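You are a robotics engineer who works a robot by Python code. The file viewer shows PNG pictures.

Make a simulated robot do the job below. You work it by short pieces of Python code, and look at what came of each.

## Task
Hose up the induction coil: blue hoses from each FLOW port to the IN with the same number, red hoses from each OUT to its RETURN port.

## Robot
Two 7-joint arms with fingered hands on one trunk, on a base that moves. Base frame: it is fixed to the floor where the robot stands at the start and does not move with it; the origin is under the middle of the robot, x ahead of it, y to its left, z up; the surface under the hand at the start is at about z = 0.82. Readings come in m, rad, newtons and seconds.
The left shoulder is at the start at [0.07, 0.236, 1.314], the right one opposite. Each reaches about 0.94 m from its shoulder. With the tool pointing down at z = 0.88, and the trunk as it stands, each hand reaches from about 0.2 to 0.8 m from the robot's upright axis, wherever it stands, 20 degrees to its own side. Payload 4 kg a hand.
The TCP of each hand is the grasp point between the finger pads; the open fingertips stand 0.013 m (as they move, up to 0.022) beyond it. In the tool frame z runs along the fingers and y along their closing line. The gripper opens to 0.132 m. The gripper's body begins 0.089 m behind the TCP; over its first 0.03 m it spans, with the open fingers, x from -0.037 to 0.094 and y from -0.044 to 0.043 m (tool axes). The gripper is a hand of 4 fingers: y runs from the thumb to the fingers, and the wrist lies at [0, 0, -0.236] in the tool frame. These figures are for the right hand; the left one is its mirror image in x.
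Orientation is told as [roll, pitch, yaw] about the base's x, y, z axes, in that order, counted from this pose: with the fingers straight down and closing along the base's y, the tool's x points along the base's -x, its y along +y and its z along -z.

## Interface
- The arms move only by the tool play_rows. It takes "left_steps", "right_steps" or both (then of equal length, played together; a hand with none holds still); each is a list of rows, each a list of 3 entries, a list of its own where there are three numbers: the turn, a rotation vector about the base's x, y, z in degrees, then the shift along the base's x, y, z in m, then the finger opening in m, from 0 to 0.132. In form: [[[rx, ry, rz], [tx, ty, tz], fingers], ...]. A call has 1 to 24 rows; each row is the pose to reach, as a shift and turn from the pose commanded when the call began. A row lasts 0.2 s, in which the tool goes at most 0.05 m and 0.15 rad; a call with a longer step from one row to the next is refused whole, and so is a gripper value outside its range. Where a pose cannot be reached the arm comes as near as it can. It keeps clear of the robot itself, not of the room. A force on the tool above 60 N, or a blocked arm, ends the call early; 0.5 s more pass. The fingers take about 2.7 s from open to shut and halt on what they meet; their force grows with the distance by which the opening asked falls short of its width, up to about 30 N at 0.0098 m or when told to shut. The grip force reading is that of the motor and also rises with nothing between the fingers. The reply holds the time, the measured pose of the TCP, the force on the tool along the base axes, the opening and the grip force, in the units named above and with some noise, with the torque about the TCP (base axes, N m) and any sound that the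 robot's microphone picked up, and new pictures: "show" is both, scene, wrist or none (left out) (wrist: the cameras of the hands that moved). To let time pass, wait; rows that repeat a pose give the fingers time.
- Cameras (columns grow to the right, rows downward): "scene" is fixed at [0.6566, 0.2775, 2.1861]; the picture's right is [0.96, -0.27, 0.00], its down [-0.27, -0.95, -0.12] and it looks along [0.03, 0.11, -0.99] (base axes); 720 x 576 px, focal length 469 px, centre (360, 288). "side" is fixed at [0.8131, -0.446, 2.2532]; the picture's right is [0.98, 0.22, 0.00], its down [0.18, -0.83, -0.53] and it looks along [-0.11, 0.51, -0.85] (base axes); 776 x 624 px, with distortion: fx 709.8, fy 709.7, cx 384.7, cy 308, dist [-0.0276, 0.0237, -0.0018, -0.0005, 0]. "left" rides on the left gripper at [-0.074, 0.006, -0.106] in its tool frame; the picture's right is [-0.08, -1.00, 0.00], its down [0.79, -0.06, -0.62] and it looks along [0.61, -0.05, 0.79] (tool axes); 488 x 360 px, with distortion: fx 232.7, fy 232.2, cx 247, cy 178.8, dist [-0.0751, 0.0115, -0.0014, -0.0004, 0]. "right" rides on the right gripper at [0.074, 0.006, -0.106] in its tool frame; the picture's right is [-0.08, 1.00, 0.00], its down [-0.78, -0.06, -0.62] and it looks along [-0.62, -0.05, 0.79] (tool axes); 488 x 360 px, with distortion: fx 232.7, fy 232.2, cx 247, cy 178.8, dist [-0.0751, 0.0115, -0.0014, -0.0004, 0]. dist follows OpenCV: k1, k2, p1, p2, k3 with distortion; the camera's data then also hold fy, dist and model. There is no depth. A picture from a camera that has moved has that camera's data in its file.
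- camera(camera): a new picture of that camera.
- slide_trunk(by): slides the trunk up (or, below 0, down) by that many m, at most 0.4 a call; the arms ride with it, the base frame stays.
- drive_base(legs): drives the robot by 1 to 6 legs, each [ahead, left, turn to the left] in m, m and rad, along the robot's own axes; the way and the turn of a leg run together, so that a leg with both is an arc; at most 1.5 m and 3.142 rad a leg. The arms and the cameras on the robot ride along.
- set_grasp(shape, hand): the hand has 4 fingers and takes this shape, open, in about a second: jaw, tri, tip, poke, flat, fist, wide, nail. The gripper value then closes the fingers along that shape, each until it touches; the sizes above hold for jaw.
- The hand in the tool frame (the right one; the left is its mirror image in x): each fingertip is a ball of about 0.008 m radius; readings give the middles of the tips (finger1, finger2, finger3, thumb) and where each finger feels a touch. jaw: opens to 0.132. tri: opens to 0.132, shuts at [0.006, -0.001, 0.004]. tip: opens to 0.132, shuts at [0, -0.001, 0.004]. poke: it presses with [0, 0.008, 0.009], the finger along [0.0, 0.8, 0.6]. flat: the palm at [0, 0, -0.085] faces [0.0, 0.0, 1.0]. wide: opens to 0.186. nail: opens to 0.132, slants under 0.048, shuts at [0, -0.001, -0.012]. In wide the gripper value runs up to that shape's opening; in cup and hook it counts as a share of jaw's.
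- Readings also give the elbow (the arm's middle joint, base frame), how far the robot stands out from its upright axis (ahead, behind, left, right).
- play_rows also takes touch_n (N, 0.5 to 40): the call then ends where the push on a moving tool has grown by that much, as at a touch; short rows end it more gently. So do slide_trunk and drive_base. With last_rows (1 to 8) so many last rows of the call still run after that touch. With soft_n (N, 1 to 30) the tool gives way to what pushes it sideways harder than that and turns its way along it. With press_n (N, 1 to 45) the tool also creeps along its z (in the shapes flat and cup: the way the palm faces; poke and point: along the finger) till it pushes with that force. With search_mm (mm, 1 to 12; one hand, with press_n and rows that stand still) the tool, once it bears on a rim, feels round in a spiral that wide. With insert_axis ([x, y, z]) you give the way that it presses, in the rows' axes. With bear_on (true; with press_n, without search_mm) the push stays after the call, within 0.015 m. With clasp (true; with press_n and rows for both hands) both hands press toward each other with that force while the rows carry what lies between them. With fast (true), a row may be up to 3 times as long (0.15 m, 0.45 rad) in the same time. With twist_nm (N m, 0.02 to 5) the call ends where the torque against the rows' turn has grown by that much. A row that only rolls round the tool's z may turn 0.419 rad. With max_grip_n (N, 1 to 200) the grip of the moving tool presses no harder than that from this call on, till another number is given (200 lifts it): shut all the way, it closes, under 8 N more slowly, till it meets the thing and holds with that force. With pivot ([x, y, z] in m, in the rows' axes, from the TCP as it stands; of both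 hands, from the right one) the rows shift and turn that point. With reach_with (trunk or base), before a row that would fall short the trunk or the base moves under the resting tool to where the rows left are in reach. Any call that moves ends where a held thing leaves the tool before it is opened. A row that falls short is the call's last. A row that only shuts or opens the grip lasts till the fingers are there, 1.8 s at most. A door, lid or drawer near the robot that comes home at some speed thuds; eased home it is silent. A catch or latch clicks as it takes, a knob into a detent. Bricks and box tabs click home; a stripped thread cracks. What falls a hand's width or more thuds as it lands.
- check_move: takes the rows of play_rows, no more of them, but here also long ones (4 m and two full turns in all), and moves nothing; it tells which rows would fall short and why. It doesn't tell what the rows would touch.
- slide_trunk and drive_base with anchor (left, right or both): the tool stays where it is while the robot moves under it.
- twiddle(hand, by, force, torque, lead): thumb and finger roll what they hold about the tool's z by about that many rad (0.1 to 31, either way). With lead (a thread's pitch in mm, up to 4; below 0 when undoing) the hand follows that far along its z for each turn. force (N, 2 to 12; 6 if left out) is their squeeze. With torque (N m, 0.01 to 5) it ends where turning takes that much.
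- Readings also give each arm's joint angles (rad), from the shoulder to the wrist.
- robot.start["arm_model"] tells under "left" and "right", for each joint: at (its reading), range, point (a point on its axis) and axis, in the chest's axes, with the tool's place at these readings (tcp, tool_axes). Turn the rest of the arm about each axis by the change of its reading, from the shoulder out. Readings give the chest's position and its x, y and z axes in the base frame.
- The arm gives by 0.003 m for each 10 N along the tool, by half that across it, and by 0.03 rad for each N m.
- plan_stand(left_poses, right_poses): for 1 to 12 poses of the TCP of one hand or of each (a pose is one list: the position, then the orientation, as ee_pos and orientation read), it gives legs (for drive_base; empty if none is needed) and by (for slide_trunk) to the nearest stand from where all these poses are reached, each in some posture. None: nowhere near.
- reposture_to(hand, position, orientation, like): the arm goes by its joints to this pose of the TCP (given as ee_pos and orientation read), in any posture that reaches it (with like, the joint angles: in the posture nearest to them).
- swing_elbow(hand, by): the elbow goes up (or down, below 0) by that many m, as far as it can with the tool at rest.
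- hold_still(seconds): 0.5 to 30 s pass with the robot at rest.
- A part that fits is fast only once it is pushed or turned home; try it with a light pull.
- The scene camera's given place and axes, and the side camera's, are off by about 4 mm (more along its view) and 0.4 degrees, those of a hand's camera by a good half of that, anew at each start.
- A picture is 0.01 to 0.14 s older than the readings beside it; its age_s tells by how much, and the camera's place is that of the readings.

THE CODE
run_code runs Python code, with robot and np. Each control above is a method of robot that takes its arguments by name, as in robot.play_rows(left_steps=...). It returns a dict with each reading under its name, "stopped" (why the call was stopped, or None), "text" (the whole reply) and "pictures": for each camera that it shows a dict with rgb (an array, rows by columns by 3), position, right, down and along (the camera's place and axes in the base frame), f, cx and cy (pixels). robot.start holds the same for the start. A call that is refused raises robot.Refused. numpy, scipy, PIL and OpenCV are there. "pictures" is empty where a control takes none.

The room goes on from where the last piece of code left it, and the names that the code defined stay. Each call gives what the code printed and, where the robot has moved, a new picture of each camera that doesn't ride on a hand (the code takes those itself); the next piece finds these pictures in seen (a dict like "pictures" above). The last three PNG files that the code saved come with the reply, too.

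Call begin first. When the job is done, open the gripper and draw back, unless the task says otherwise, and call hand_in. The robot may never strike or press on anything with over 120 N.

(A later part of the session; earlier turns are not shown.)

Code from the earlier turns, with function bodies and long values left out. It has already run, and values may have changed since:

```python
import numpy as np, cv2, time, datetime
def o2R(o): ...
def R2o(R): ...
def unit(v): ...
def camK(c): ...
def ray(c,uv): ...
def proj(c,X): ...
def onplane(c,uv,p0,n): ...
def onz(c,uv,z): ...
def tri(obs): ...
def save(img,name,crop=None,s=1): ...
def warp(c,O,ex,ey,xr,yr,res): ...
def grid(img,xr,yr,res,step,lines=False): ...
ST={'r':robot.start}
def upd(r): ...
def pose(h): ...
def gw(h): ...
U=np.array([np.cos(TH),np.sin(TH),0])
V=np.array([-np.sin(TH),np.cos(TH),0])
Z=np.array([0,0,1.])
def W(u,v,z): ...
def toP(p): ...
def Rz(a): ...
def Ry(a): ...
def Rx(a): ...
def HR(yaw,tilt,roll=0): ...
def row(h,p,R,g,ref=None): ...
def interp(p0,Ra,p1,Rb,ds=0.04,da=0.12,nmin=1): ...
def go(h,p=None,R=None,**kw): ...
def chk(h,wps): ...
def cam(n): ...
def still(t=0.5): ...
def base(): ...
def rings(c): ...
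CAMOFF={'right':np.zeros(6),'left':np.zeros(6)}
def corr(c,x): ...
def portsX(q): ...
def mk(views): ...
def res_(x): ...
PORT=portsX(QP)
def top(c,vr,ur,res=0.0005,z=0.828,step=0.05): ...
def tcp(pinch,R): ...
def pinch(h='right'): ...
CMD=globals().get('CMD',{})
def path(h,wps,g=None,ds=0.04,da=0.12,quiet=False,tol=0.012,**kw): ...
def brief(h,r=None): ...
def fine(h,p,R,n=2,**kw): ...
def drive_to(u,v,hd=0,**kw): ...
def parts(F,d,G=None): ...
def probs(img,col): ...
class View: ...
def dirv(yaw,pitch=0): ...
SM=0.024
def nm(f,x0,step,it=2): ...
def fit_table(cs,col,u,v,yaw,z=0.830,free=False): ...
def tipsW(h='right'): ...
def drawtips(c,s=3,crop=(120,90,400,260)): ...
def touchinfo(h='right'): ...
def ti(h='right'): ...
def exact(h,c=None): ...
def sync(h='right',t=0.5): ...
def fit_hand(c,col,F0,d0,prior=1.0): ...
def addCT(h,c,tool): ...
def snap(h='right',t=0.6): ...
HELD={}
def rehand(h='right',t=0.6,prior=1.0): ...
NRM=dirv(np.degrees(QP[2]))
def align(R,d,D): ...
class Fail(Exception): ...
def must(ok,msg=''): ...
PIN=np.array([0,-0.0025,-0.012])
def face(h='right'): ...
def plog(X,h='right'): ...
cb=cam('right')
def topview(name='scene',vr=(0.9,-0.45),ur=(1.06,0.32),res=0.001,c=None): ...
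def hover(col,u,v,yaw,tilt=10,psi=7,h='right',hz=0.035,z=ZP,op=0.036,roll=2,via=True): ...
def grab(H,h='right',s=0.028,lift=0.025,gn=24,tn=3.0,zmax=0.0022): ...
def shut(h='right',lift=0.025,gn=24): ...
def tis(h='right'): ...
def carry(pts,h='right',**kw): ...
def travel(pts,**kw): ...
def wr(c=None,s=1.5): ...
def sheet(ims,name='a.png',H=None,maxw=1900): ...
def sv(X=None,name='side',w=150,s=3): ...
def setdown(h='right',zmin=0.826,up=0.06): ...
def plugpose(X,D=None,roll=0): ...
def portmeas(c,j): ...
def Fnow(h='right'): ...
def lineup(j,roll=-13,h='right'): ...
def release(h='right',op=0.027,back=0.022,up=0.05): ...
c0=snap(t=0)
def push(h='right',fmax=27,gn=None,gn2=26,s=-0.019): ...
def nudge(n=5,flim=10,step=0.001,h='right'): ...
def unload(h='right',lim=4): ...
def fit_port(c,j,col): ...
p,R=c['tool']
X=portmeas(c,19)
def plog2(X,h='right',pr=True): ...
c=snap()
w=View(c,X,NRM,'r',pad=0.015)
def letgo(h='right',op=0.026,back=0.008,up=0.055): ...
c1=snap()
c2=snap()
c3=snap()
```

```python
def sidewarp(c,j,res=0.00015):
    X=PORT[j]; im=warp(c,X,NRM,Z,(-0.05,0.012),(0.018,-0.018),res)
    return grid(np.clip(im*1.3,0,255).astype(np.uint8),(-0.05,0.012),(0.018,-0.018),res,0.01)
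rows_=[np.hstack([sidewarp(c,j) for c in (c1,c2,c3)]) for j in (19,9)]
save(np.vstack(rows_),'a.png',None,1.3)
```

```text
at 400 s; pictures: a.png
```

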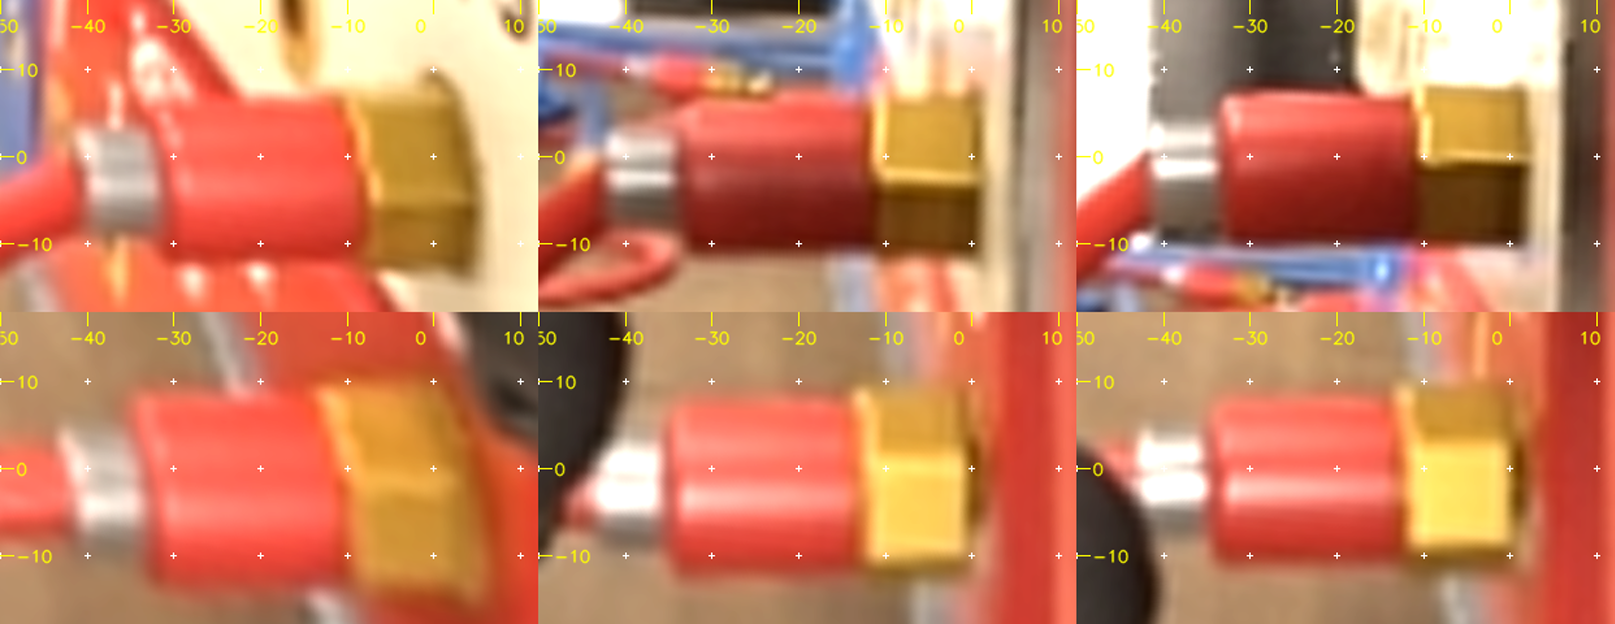

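```python
travel([(0.72,-0.18,1.0,80,20),(0.68,-0.14,1.03,40,25)])
drive_to(0.05,0.27)
travel([(0.70,-0.027,1.02,0,33)],g=0.044)
X=PORT[9]+W(0.001,-0.0006,-0.0012); R=HR(0,33,0)
must(fine('right',tcp(X-NRM*0.056+Z*0.115,R),R)); a1=wr()
must(go('right',tcp(X-NRM*0.056+Z*0.05,R),R,ds=0.005,touch_n=4)); a2=wr()
sheet([a1,a2])
```

```text
base [0.0469 0.2738] -0.9 None
r t=413 pinch [ 0.7127 -0.0268  0.9167] F [-0.2  0.3  0.3] w 0.0410 gf 0.1 q [ 1.3  0.9 -1.7  1.6 -0.8 -0.5  0.5]
at 413 s; pictures: scene, side, a.png
```

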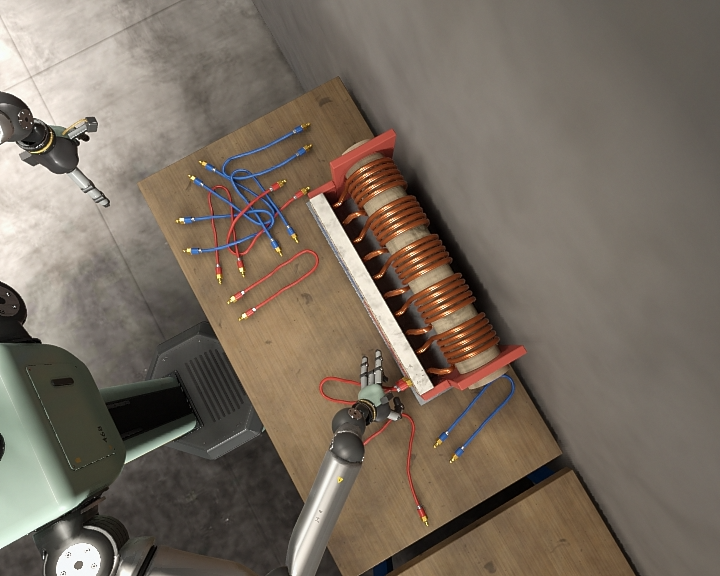

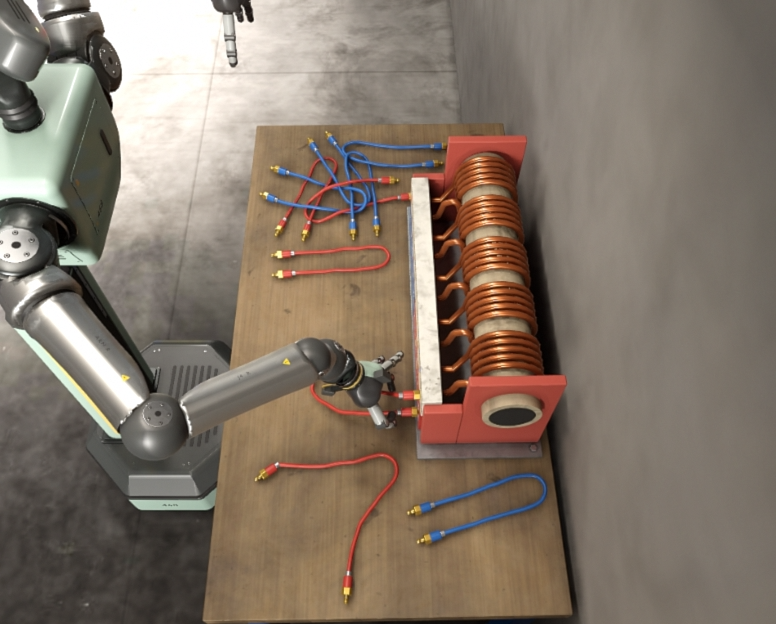

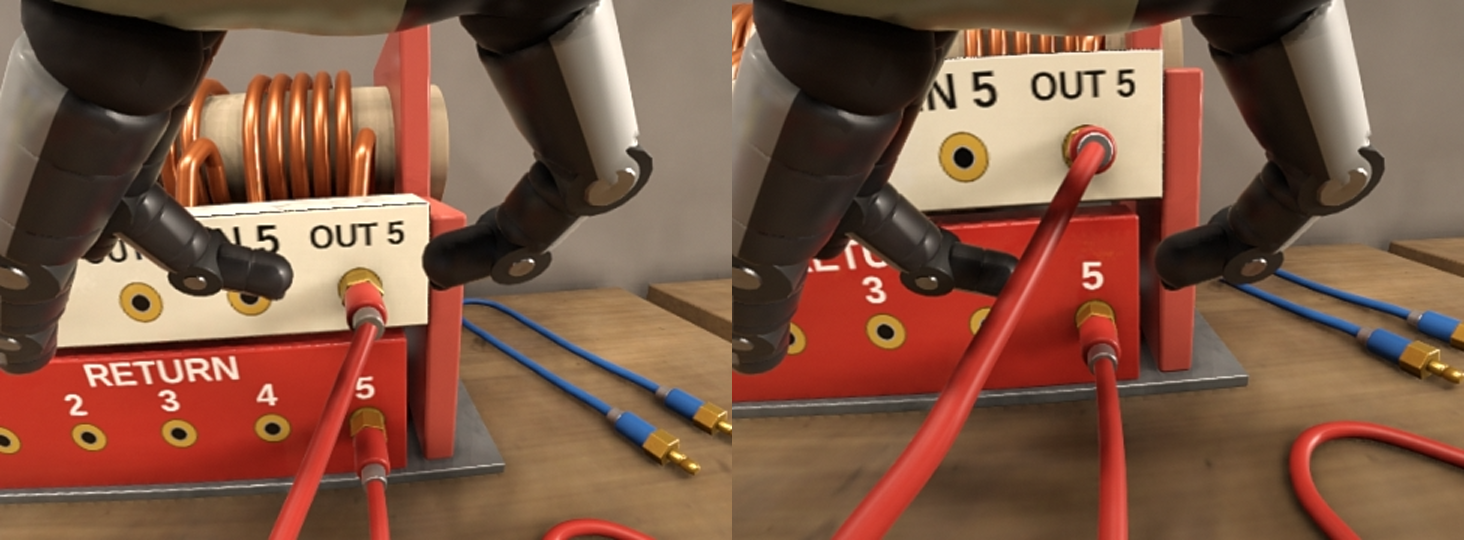

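```python
lib=r'''
def seat(X,h='right',fmax=33,gn=12):
    go(h,g=0.0,max_grip_n=6,quiet=True); still(); plog2(X)
    go(h,max_grip_n=gn,quiet=True); L=[]; snapped=False; n=0
    for i in range(22):
        F=Fnow(h); lat=sum([U,V,Z][k]*np.clip(F[k],-4,4)*0.0001 for k in (1,) if abs(F[k])>2.0)
        ok=go(h,CMD[h][0]+NRM*0.0015+lat,quiet=True,tol=0.025); e,F=plog2(X,pr=False)
        hs=[l for l in ST['r']['text'].split('\n') if l.startswith('heard')]
        L.append('%.1f:%.0f%s'%(e[0],-F[0],hs or '')); snapped|=any('snap' in x or 'click' in x for x in hs)
        if not ok or F[0]<-fmax or e[0]>-35 or (snapped and F[0]<-22) or abs(F[2])>9: break
    print(' '.join(L)); plog2(X); print('SNAPPED' if snapped else 'NO SNAP'); return snapped
'''
open('lib5.py','a').write(lib); exec(lib)
must(go('right',tcp(X-NRM*0.052+Z*0.012,R),R,ds=0.004,touch_n=4,g=0.032))
c=snap(); X2=portmeas(c,9); a1=wr(c)
sync(t=0)
must(go('right',tcp(X-NRM*0.048,R),R,ds=0.003,touch_n=4)); plog2(X); a2=wr()
HELD['F0']=np.array([0,0,-0.3])
seat(X); sheet([a1,a2,wr()])
```

```text
r t=416 pinch [ 0.7186 -0.0262  0.8813] F [ 0.  -0.8  0.6] w 0.0317 gf 0.1 q [ 1.2  0.8 -1.7  1.5 -0.7 -0.5  0.4]  
r t=418 pinch [ 0.724  -0.0265  0.8705] F [ 0.1 -0.   0.6] w 0.0317 gf 0.1 q [ 1.2  0.8 -1.7  1.5 -0.6 -0.5  0.4]  
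  pin [-47.5   1.4   0.1] F [ 0.1 -0.   0.6] w 0.0317 gf 0 [None, None, None] 
  pin [-48.2   1.2   0.7] F [-0.9 -1.1  0.4] w 0.0060 gf 4 [[-2, 2, -9], None, [-2, -10, -10]] 
-47.9:4 -48.2:7 -48.0:8 -47.5:12 -47.1:13['heard: snap'] -45.4:14 -45.0:17 -44.7:19 -44.5:18 -44.0:22 -43.8:24
  pin [-43.8  -1.   -1.8] F [-24.   -0.    1.5] w 0.0081 gf 12 [[-1, 3, -11], None, [-1, -8, -11]] 
SNAPPED
at 426 s; pictures: scene, side, a.png
```

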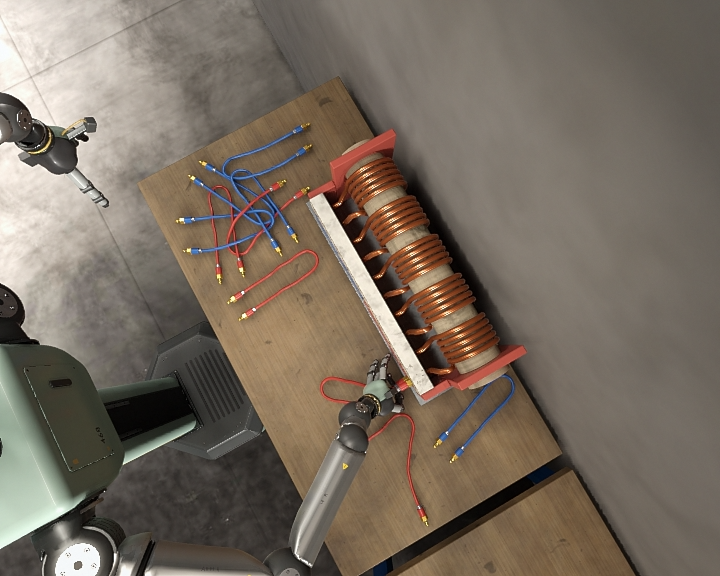

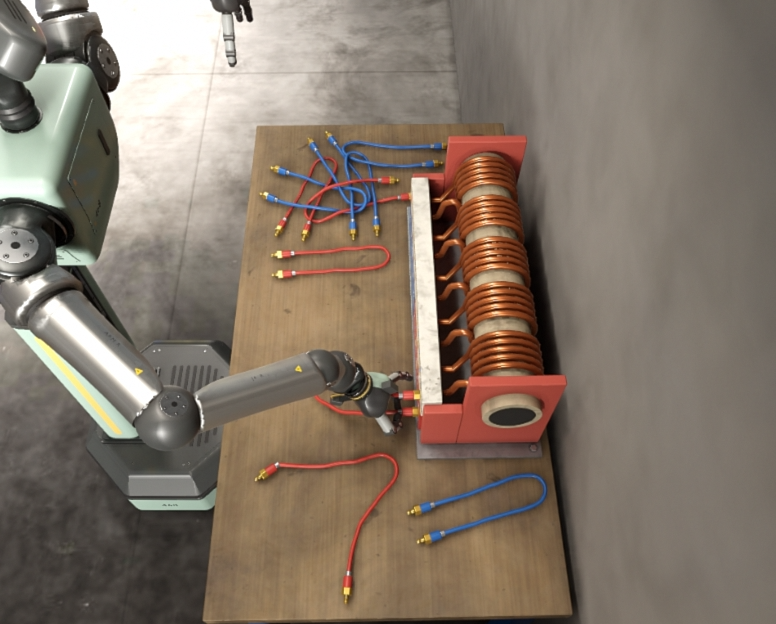

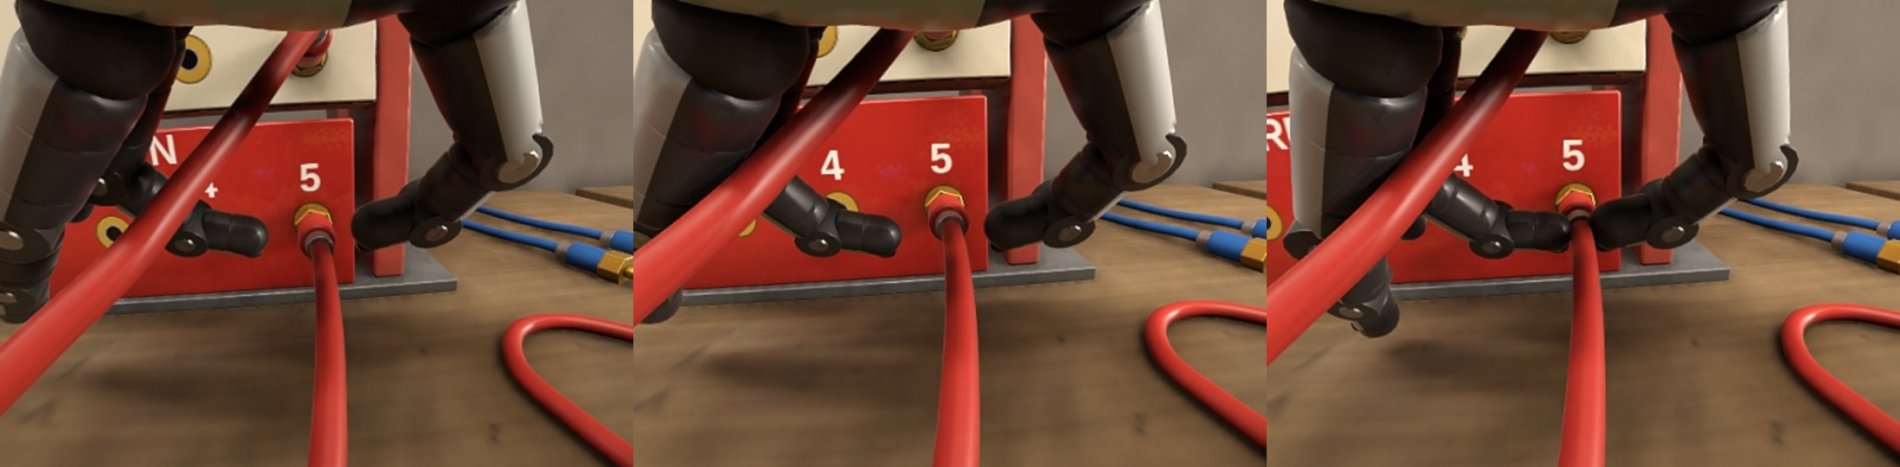

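```python
unload(lim=3); go('right',g=0.044,quiet=True); sync(); p,R=CMD['right']
must(go('right',p-NRM*0.012,ds=0.004,touch_n=5,quiet=True))
must(go('right',p-NRM*0.014+Z*0.07,ds=0.006,touch_n=5,quiet=True))
must(go('right',p-NRM*0.016+Z*0.15,ds=0.006,touch_n=5))
DONE={9:'R5',19:'R5'}
lib=r'''
def probs(img,col):
    f=img.astype(np.float32)+4; r,g,b=f[...,0],f[...,1],f[...,2]
    sg=lambda x:1/(1+np.exp(-np.clip(x,-30,30)))
    rg,gb,br=np.log(r/g),np.log(g/b),np.log(b/r)
    pc=sg((rg-0.56)/0.06)*sg((0.52-gb)/0.06) if col=='r' else sg((br-0.2)/0.08)
    pb=sg((gb-0.56)/0.06)*sg((1.15-rg)/0.08)
    hi=sg((np.minimum(r,g)-225)/8)*sg((gb-0.08)/0.04); pb=np.maximum(pb,hi*0.45)
    pf=sg((0.22-gb)/0.05)*sg((0.42-rg)/0.06)*sg((0.2-br)/0.06)
    return np.stack([np.zeros_like(r),pb-0.42,pc-0.5,(pf-0.45)*0.8],-1)
if not hasattr(View,'init0'): View.init0=View.__init__
def _init(s,c,F,d,col,pad=0.02,S=None):
    View.init0(s,c,F,d,col,pad,S)
    def mask(X):
        m=np.zeros(s.im.shape[:2],np.uint8); uv=proj(c,X)
        if (uv>-3000).all() and (np.abs(uv)<5000).all(): cv2.fillPoly(m,[(((uv-[s.x0,s.y0]+.5)*s.S-.5)).astype(np.int32)],1)
        return m>0
    if np.array(c['along'])@U>0.2 and toP(F)[0]<0.78:
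        t=np.linspace(0,2*np.pi,20)
        for X in PORT:
            if np.linalg.norm(X-F)<0.22:
                m=mask(X+0.0135*(np.cos(t)[:,None]*V+np.sin(t)[:,None]*Z)); s.P[m,1]=np.minimum(s.P[m,1],0.05)
        vv=toP(F)[1]; lo,hi=((-0.10,0.228) if col=='r' else (0.222,0.51)); lo,hi=max(lo,vv-0.12),min(hi,vv+0.12)
        if lo<hi:
            a=np.linspace(lo,hi,8); m=mask(np.array([W(0.771,x,0.829) for x in a]+[W(0.771,x,0.928) for x in a[::-1]])); s.P[m,2]=np.minimum(s.P[m,2],0.05)
        s.flat=s.P.reshape(-1,4)
View.__init__=_init
'''
open('lib5.py','a').write(lib); exec(lib)
ims=[]
cc=corr(cb,CAMOFF['right']); cc['tool']=exact('right',cb)
for c_ in (cc,HELD['c'],c0):
    p,R=c_['tool']; Ft,dt,im=fit_hand(c_,'r',p+R@PIN+NRM*0.028,NRM); ims.append(im)
    w=View(c_,p+R@Ft,R@dt,'r'); ims.append((np.clip(w.P[::-1,::-1,[2,1,3]]+.5,0,1)*255).astype(np.uint8))
sheet(ims,H=450)
```

```text
r t=439 pinch [ 0.7109 -0.0294  1.0193] F [ 0.4  0.  -0.3] w 0.0425 gf 0.1 q [ 1.4  0.9 -1.6  1.7 -1.  -0.5  0.6]  
  in hand: s 28.5 lat -0.6 up 0.9 yaw 0.9 pitch 1.2 score 0.14
  in hand: s 27.3 lat -0.3 up -1.5 yaw 0.1 pitch -1.1 score 0.24
  in hand: s 27.2 lat -0.5 up -1.4 yaw 0.3 pitch 1.0 score 0.28
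at 439 s; pictures: scene, side, a.png
```

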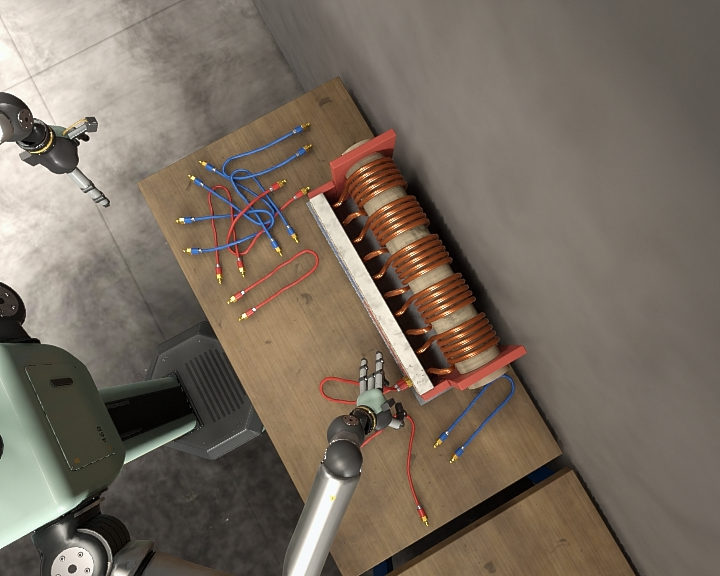

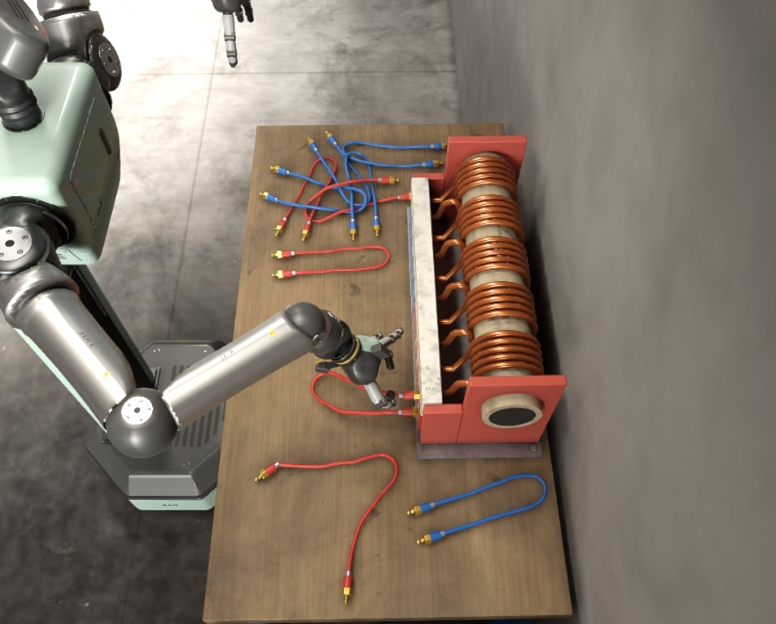

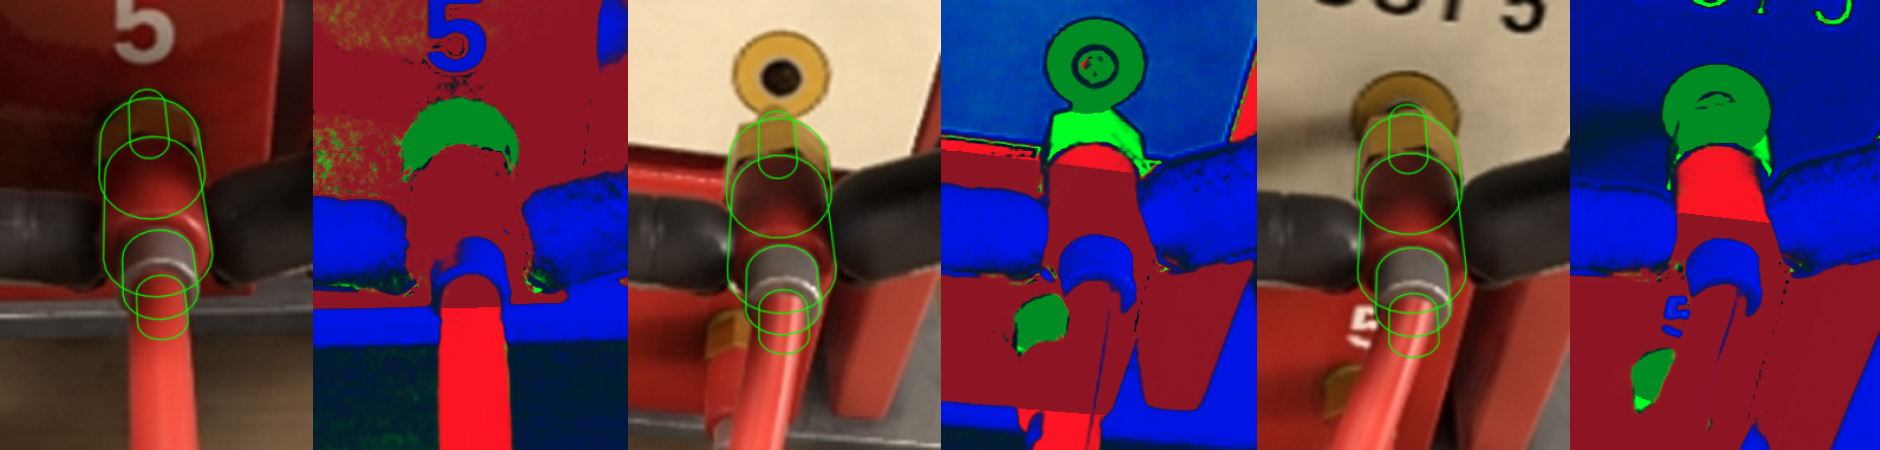

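```python
lib=r'''
def stage1(h='right',s=-0.020,fstop=8.5,emax=-5.0):
    X,roll=HELD['X'],HELD['roll']; HELD['F0']=F0=np.array([0,0,-0.3])
    p,R=plugpose(X+NRM*s,roll=roll); must(go(h,p,R,ds=0.004,quiet=True,touch_n=5),'early touch')
    lat=np.zeros(3); L=[]
    for i in range(16):
        s+=0.0015; p,R=plugpose(X+NRM*s+lat,roll=roll)
        ok=go(h,p,R,quiet=True,tol=0.02); F=Fnow(h)-F0
        e=toP((face(h)+pose(h)[0]+pose(h)[1]@HELD['F'])/2-X)*1000
        hs=[l for l in ST['r']['text'].split('\n') if l.startswith('heard')]
        L.append('%.1f:%.0f%s'%(e[0],-F[0],hs or ''))
        for k in (1,2):
            if abs(F[k])>1.8 and abs(lat@[U,V,Z][k])<0.002: lat=lat+[U,V,Z][k]*np.sign(F[k])*0.0003
        if not ok or F[0]<-fstop or e[0]>emax: break
    print(' '.join(L)); plog(X); tis(h)
    c=snap(h,0); pc,Rc=c['tool']; Ft,dt,im=fit_hand(c,HELD['col'],pc+Rc@HELD['F'],Rc@HELD['d']); HELD['im3']=im
    e2=toP(pc+Rc@Ft-X)*1000; print('  fitted face',e2.round(1)); HELD['e1']=(e[0]+e2[0])/2
    return HELD['e1']
def stage2(h='right',op=0.025):
    X=HELD['X']; unload(h,4); sync(h)
    p,R=CMD[h]; P0=p+R@PIN; gap=-HELD['e1']/1000
    go(h,g=op,quiet=True); sync(h)
    q=toP(X); ax=toP(p+R@(HELD['F']-HELD['d']*0.04))
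    T=W(q[0]-gap-0.0445,(q[1]+ax[1])/2,(q[2]+ax[2])/2-0.0003)
    must(go(h,tcp(T,R),R,ds=0.004,quiet=True,touch_n=5),'slide back')
    HELD['im4']=wr(s=3)[280:720,560:900]
    return seat(X,h)
def lineup(j,roll=-13,h='right',refit=True):
    p,R=plugpose(PORT[j]-NRM*0.040,roll=roll)
    must(go(h,p,R,ds=0.012,da=0.07,quiet=True,touch_n=8),'approach')
    c=rehand(h,0.8); X=portmeas(c,j)
    if X is None: print('no port seen'); X=PORT[j]+W(0.001,-0.0007,-0.0013)
    CMD[h]=c['tool']
    p,R=plugpose(X-NRM*0.032,roll=roll); must(go(h,p,R,ds=0.004,quiet=True,touch_n=8),'approach')
    c=rehand(h,0.5); X2=portmeas(c,j); pc,Rc=c['tool']
    if X2 is not None: X=X2
    CMD[h]=((pc+pose(h)[0])/2 if X2 is None else pc,Rc)
    HELD.update(X=X,j=j,roll=roll); tis(h)
'''
open('lib5.py','a').write(lib); exec(lib)
travel([(0.62,-0.1,1.04,-20)],g=0.036)
drive_to(0.05,0.12)
travel([(0.62,-0.33,0.94,-85)])
H=hover('r',0.623,-0.365,-93,roll=1)
grab(H,gn=13)
sheet([HELD['im']])
```

```text
base [0.0568 0.117 ] -0.7 None
plug [ 0.6214 -0.3611  0.8315] yaw -95.3 score 1.38
plug [ 0.6215 -0.3632  0.8315] yaw -95.2 score 1.40
down at 0.8300 [[0.0244, 0.101, -0.004], None, None, None]
   w 0.0159 gf 5.5 touch [[24, 98, -2], [1, 9, -10], None, [-1, -13, -11]] idle [23, 97, -8] [-23, 90, -2]
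   w 0.0140 gf 12.9 touch [None, [1, 8, -9], None, [1, -13, -10]] idle [24, 78, 3] [-23, 77, 3]
  in hand: s 26.1 lat -1.1 up -0.3 yaw -95.6 pitch -1.8 score 0.70
at 461 s; pictures: scene, side, a.png
```

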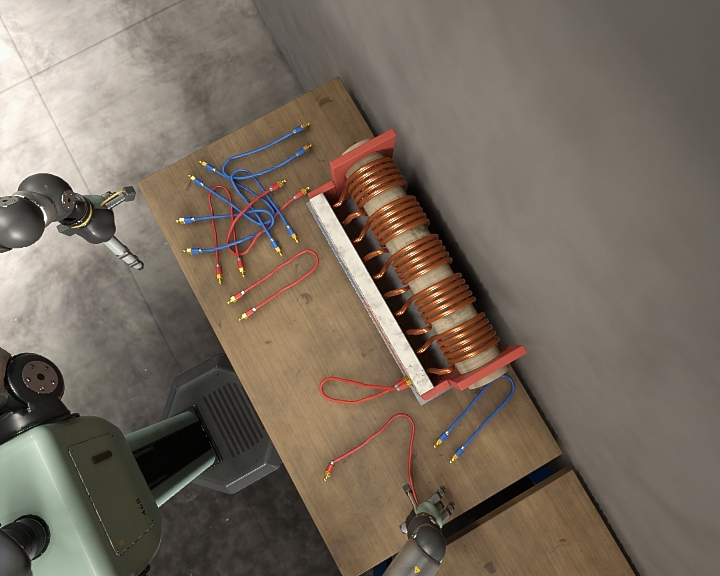

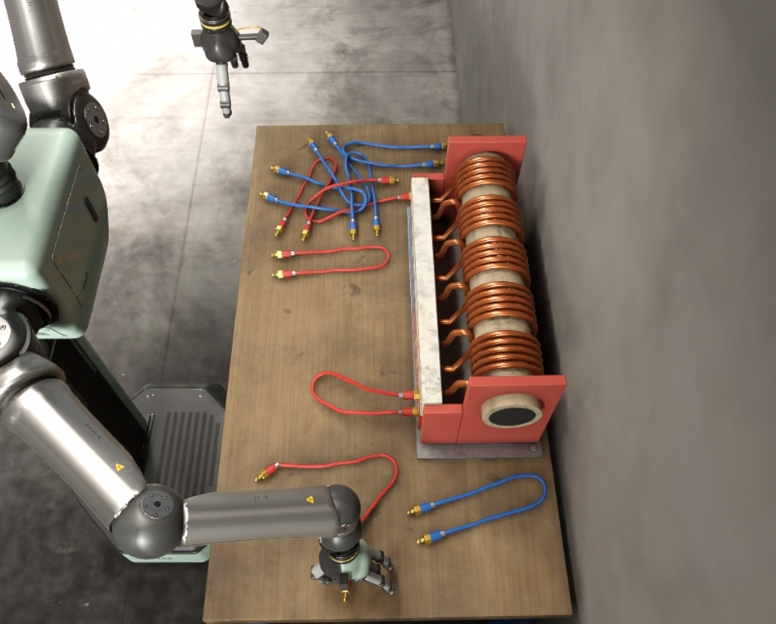

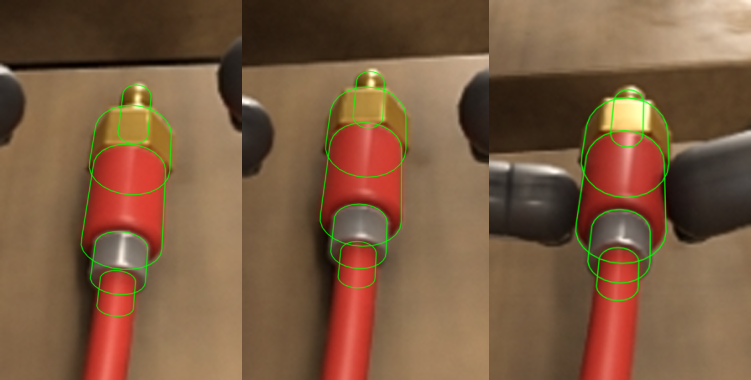

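```python
lib=r'''
def grab(H,h='right',s=0.028,lift=0.025,gn=13,tn=3.0,zmax=0.0015,fpress=11):
    g,y,col=H['g'],H['y'],H['col']; z=g[2]
    R=HR(y+H['psi'],H['tilt'],H['roll'])
    must(go(h,tcp(g+Z*0.02,R),R,quiet=True,ds=0.01))
    c=snap(h); gp=toP(g); g2,y2,pt,im,sc=fit_table([c],col,gp[0],gp[1],y,z); print('plug',toP(g2),'yaw %.1f score %.2f'%(y2,sc))
    if np.linalg.norm(g2-g)<0.006 and abs(y2-y)<6:
        g=(g+g2)/2; y=(y+y2)/2
    else: save(np.hstack([H['im'],im]),'a.png'); raise Fail('fits differ')
    d=dirv(y); g=g+d*(SM-s); R=HR(y+H['psi'],H['tilt'],H['roll']); sync(h,0)
    go(h,tcp(g+Z*0.012,R),R,g=0.030,quiet=True,touch_n=tn+2)
    go(h,tcp(g-Z*0.008,R),R,ds=0.002,touch_n=tn,quiet=True); sync(h); L=[]
    for i in range(12):
        tc=ST['r'].get(h+'_touch') or [None]*4; F=Fnow(h); pz=(pinch(h)[2]+(lambda p,R:p+R@PIN)(*exact(h))[2])/2
        L.append('%.1f:%.1f%s'%(pz*1000,F[2],''.join('-x'[t is not None] for t in tc)))
        if (tc[1] is not None and tc[3] is not None and F[2]>3) or F[2]>fpress: break
        go(h,CMD[h][0]-Z*0.001,quiet=True)
    print(' '.join(L))
    HELD.clear(); HELD.update(col=col,im=np.hstack([H['im'],im]),d0=d,s0=s)
    if pz>z+zmax: save(cam(h)['rgb'][::-1,::-1],'a.png',None,2); raise Fail('too high')
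    shut(h,lift,gn)
def shut(h='right',lift=0.025,gn=13):
    go(h,g=0.0,max_grip_n=7,quiet=True); still(0.5); tis(h)
    sync(h,0); must(go(h,CMD[h][0]+Z*lift,ds=0.006,quiet=True),'lift')
    go(h,max_grip_n=gn,quiet=True); c=snap(h,0.8); tis(h)
    must(gw(h)>0.008,'lost')
    p,R=c['tool']; d=HELD['d0']; Ft,dt,im3=fit_hand(c,HELD['col'],p+R@PIN+d*HELD['s0'],d)
    HELD.update(F=Ft,d=dt,im=np.hstack([HELD['im'],im3]),c=c)
'''
open('lib5.py','a').write(lib); exec(lib)
setdown(up=0.035)
H=hover('r',0.622,-0.362,-95,roll=0.5)
grab(H)
sheet([HELD['im']])
```

```text
r t=465 pinch [ 0.6203 -0.3583  0.834 ] F [-0.3 -0.1  0.9] w 0.0123 gf 12.9 q [ 1.4  0.9 -1.9  1.3 -0.9 -0.3  2. ]  
   w 0.0366 gf 0.1 touch [None, None, None, None] idle [23, 102, -12] [-23, 103, -12]
plug [ 0.6221 -0.3626  0.8315] yaw -96.4 score 1.36
plug [ 0.6222 -0.3622  0.8315] yaw -96.4 score 1.48
830.0:1.1x--- 829.0:2.0x--x 829.0:2.4xx-x 829.0:6.7xx-x
   w 0.0187 gf 7.0 touch [[24, 103, -6], [1, 9, -13], None, [2, -13, -9]] idle [23, 102, -12] [-24, 97, -8]
   w 0.0150 gf 5.8 touch [None, [-1, 9, -12], None, [-1, -12, -11]] idle [23, 79, 3] [-23, 80, 3]
  in hand: s 28.0 lat -0.2 up 0.8 yaw -96.4 pitch -1.3 score 0.69
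at 482 s; pictures: scene, side, a.png
```

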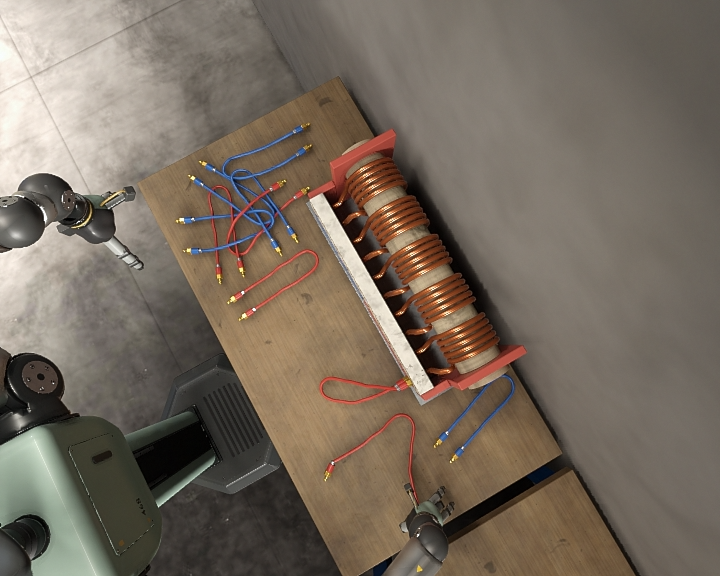

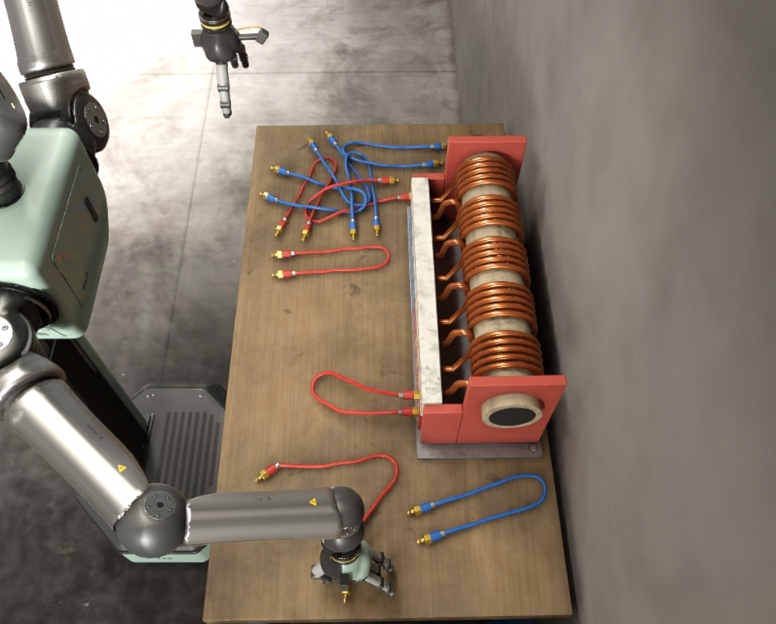

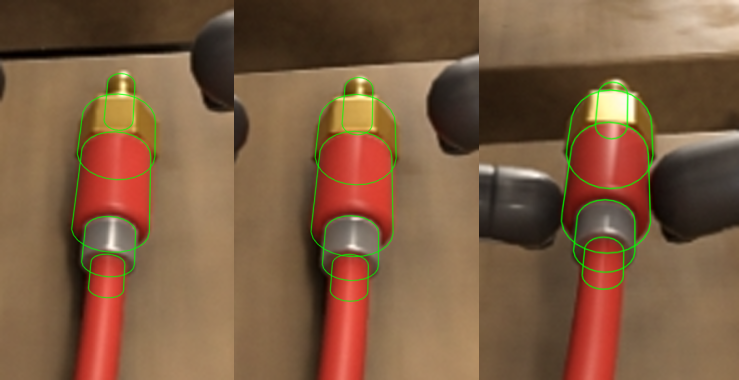

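```python
go('right',max_grip_n=18,quiet=True); still(); tis()
carry([(0.62,-0.33,0.93,-80),(0.62,-0.25,1.02,-50)]); rehand(); tis(); ims=[HELD['im']]
carry([(0.63,-0.08,1.07,-10)]); tis(); ims.append(sv(W(0.55,-0.05,0.9),s=2))
carry([(0.66,0.08,1.05,6)]); rehand(); tis(); ims+=[HELD['im'],sv(W(0.55,0,0.9),s=2)]
sheet(ims,H=500)
```

```text
w 0.0144 gf 8.0 touch [None, [0, 9, -14], None, [0, -12, -10]] idle [23, 78, 3] [-23, 79, 2]
r t=486 pinch [ 0.6183 -0.2497  1.0194] F [-0.5  0.4 -0.3] w 0.0130 gf 8.4 q [ 1.9  0.8 -2.   1.7 -1.3 -0.   1.6]  
  in hand: s 27.3 lat -0.5 up 0.1 yaw -54.6 pitch 2.7 score 0.77
   w 0.0130 gf 8.1 touch [None, [0, 7, -12], None, [0, -12, -11]] idle [23, 78, 4] [-23, 78, 3]
r t=490 pinch [ 0.6273 -0.0785  1.0675] F [ 0.  -0.3 -0.3] w 0.0130 gf 7.6 q [ 2.   0.6 -2.   1.8 -1.2  0.1  1.3]  
   w 0.0130 gf 7.6 touch [None, [0, 8, -12], None, [0, -12, -11]] idle [23, 78, 4] [-23, 78, 3]
r t=493 pinch [0.6576 0.078  1.05  ] F [-0.8 -0.1 -0.5] w 0.0113 gf 17.3 q [ 1.9  0.2 -2.   1.5 -1.2  0.2  1.2]  
  in hand: s 28.1 lat -0.8 up -0.4 yaw 3.5 pitch 6.7 score 0.76
   w 0.0113 gf 17.9 touch [None, [0, 7, -12], None, [0, -11, -11]] idle [23, 78, 4] [-23, 78, 3]
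at 494 s; pictures: scene, side, a.png
```

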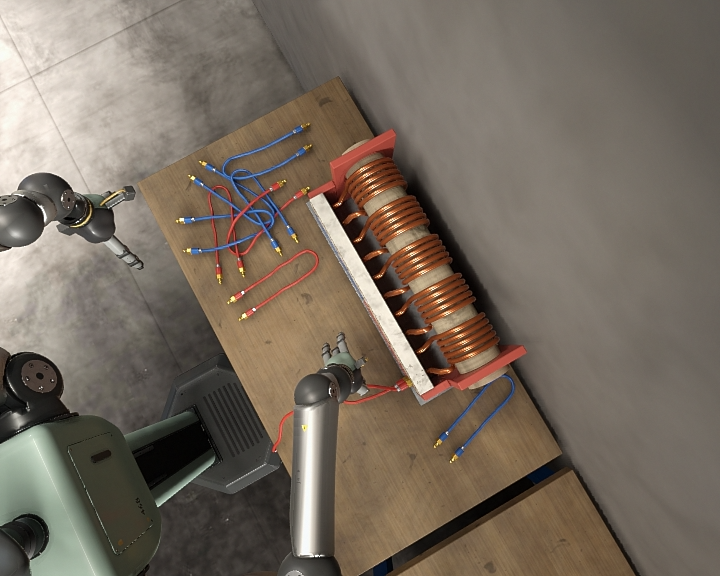

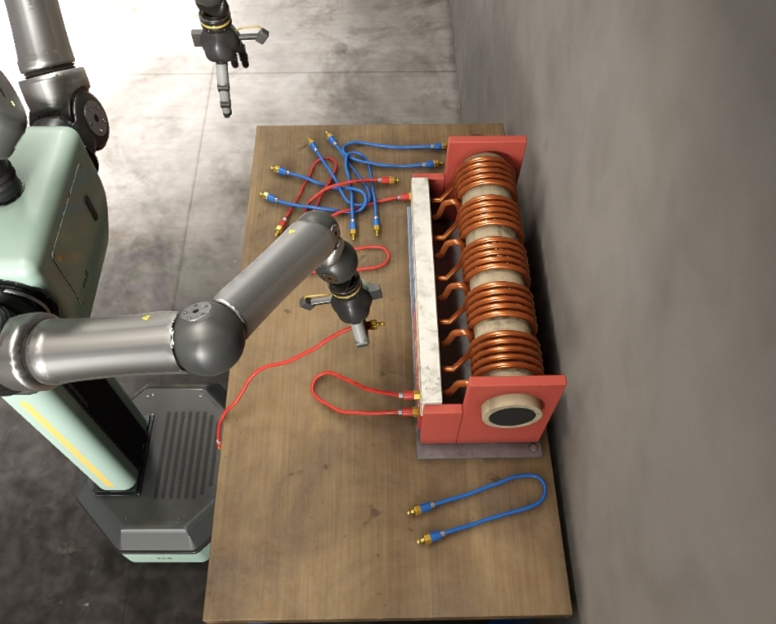

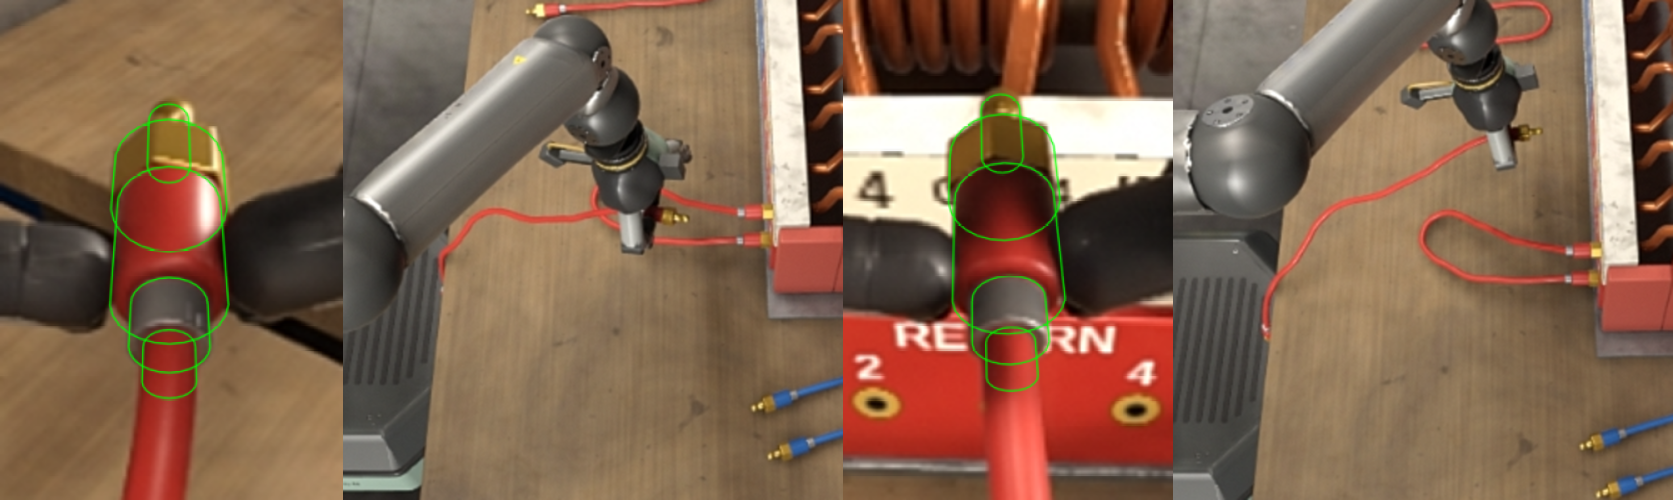

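```python
go('right',max_grip_n=22,quiet=True)
carry([(0.58,0.02,1.12,5)],touch_n=6); tis()
upd(robot.slide_trunk(by=0.13)); CMD.clear(); tis(); print(toP(pinch()))
print(chk('right',[(tcp(W(0.58,-0.08,1.32),HR(0,10)),HR(0,10)),(tcp(W(0.62,-0.2,1.32),HR(0,10)),HR(0,10))]))
ims=[sv(W(0.5,-0.03,1.0),s=2),sv(W(0.5,-0.03,1.0),'scene',w=110)]
sheet(ims,H=600)
```

```text
r t=501 pinch [0.5786 0.0181 1.1198] F [-0.1 -0.4 -0.4] w 0.0111 gf 22.0 q [ 2.1  0.4 -2.   1.9 -1.2  0.2  1.4]  
   w 0.0111 gf 22.0 touch [None, [0, 8, -12], None, [0, -10, -12]] idle [23, 78, 4] [-23, 78, 3]
   w 0.0111 gf 21.7 touch [None, [0, 8, -13], None, [0, -10, -13]] idle [23, 78, 4] [-23, 78, 3]
[0.579  0.0184 1.2476]
every row is in reach
right fingertips at the last pose, as now bent (base frame): [[0.61, 0.022, 1.301], [0.645, -0.037, 1.32], [0.654, 0.032, 1.31], [0.652, -0.066, 1.321]]
at 504 s; pictures: scene, side, a.png
```

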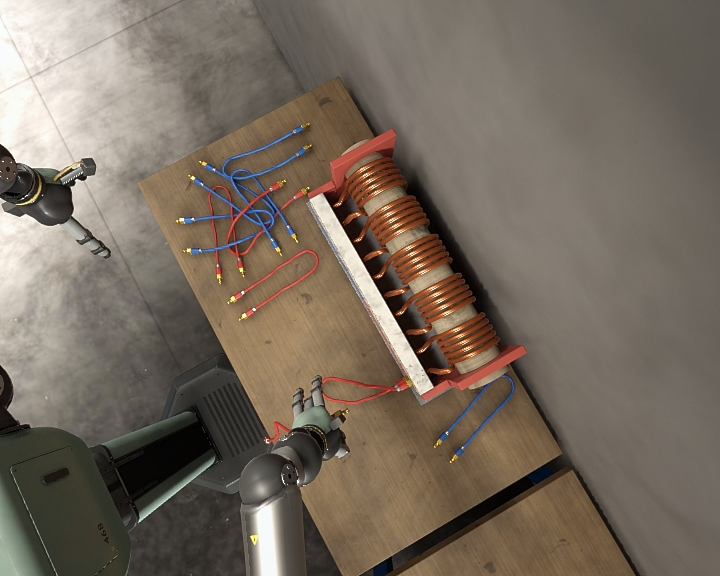

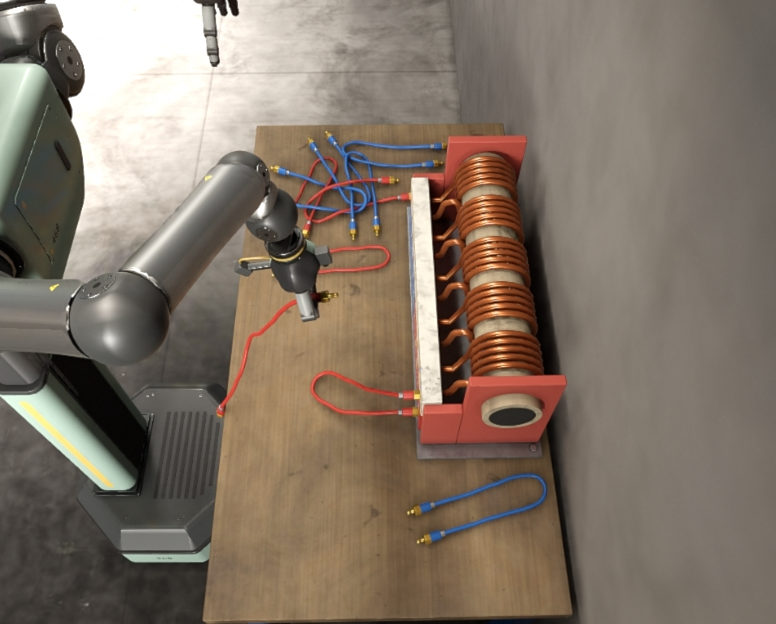

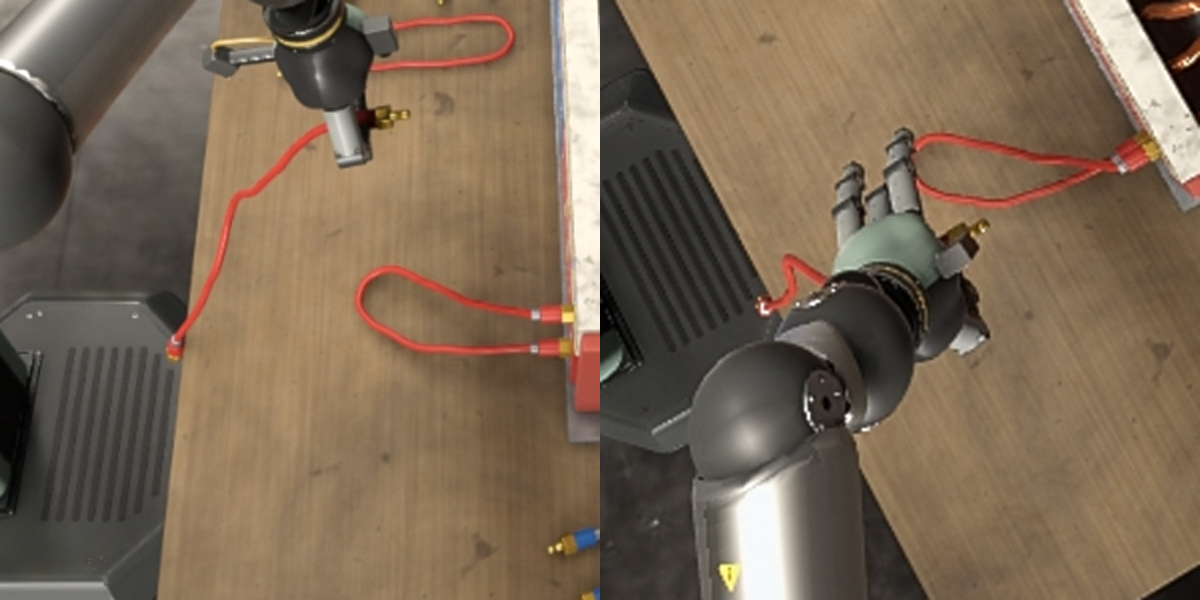

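```python
carry([(0.58,0.0,1.34,0)],touch_n=6); tis()
carry([(0.66,-0.18,1.33,0)]); still(1.5); tis(); ims=[sv(W(0.5,-0.15,1.0),s=2)]
carry([(0.67,-0.16,1.22,0)]); still(); ims.append(sv(W(0.5,-0.15,1.0),s=2))
carry([(0.68,-0.05,1.12,0)]); still(); ims.append(sv(W(0.5,-0.15,1.0),s=2)); tis()
sheet(ims,H=600)
```

```text
r t=509 pinch [0.5815 0.001  1.3403] F [-1.   0.4 -1.3] w 0.0111 gf 22.3 q [ 2.3  0.4 -2.   1.9 -1.2  0.4  1.4]  
   w 0.0111 gf 22.3 touch [None, [0, 8, -12], None, [0, -10, -11]] idle [23, 78, 4] [-23, 78, 3]
r t=512 pinch [ 0.6579 -0.1796  1.3295] F [0.  0.5 0.1] w 0.0110 gf 22.1 q [ 2.3  0.6 -2.3  1.6 -1.2  0.4  0.9]  
   w 0.0110 gf 21.8 touch [None, [0, 8, -12], None, [1, -11, -12]] idle [23, 78, 4] [-23, 78, 3]
r t=516 pinch [ 0.6697 -0.159   1.2189] F [ 0.1 -0.2  0. ] w 0.0110 gf 22.1 q [ 2.1  0.7 -2.2  1.6 -1.2  0.2  0.9]  
r t=520 pinch [ 0.6787 -0.0506  1.1197] F [0.8 0.2 0.3] w 0.0110 gf 10.6 q [ 1.8  0.4 -2.1  1.5 -1.   0.1  1.1]  
   w 0.0109 gf 9.6 touch [None, [0, 9, -11], None, [0, -10, -11]] idle [23, 78, 4] [-23, 77, 4]
at 520 s; pictures: scene, side, a.png
```

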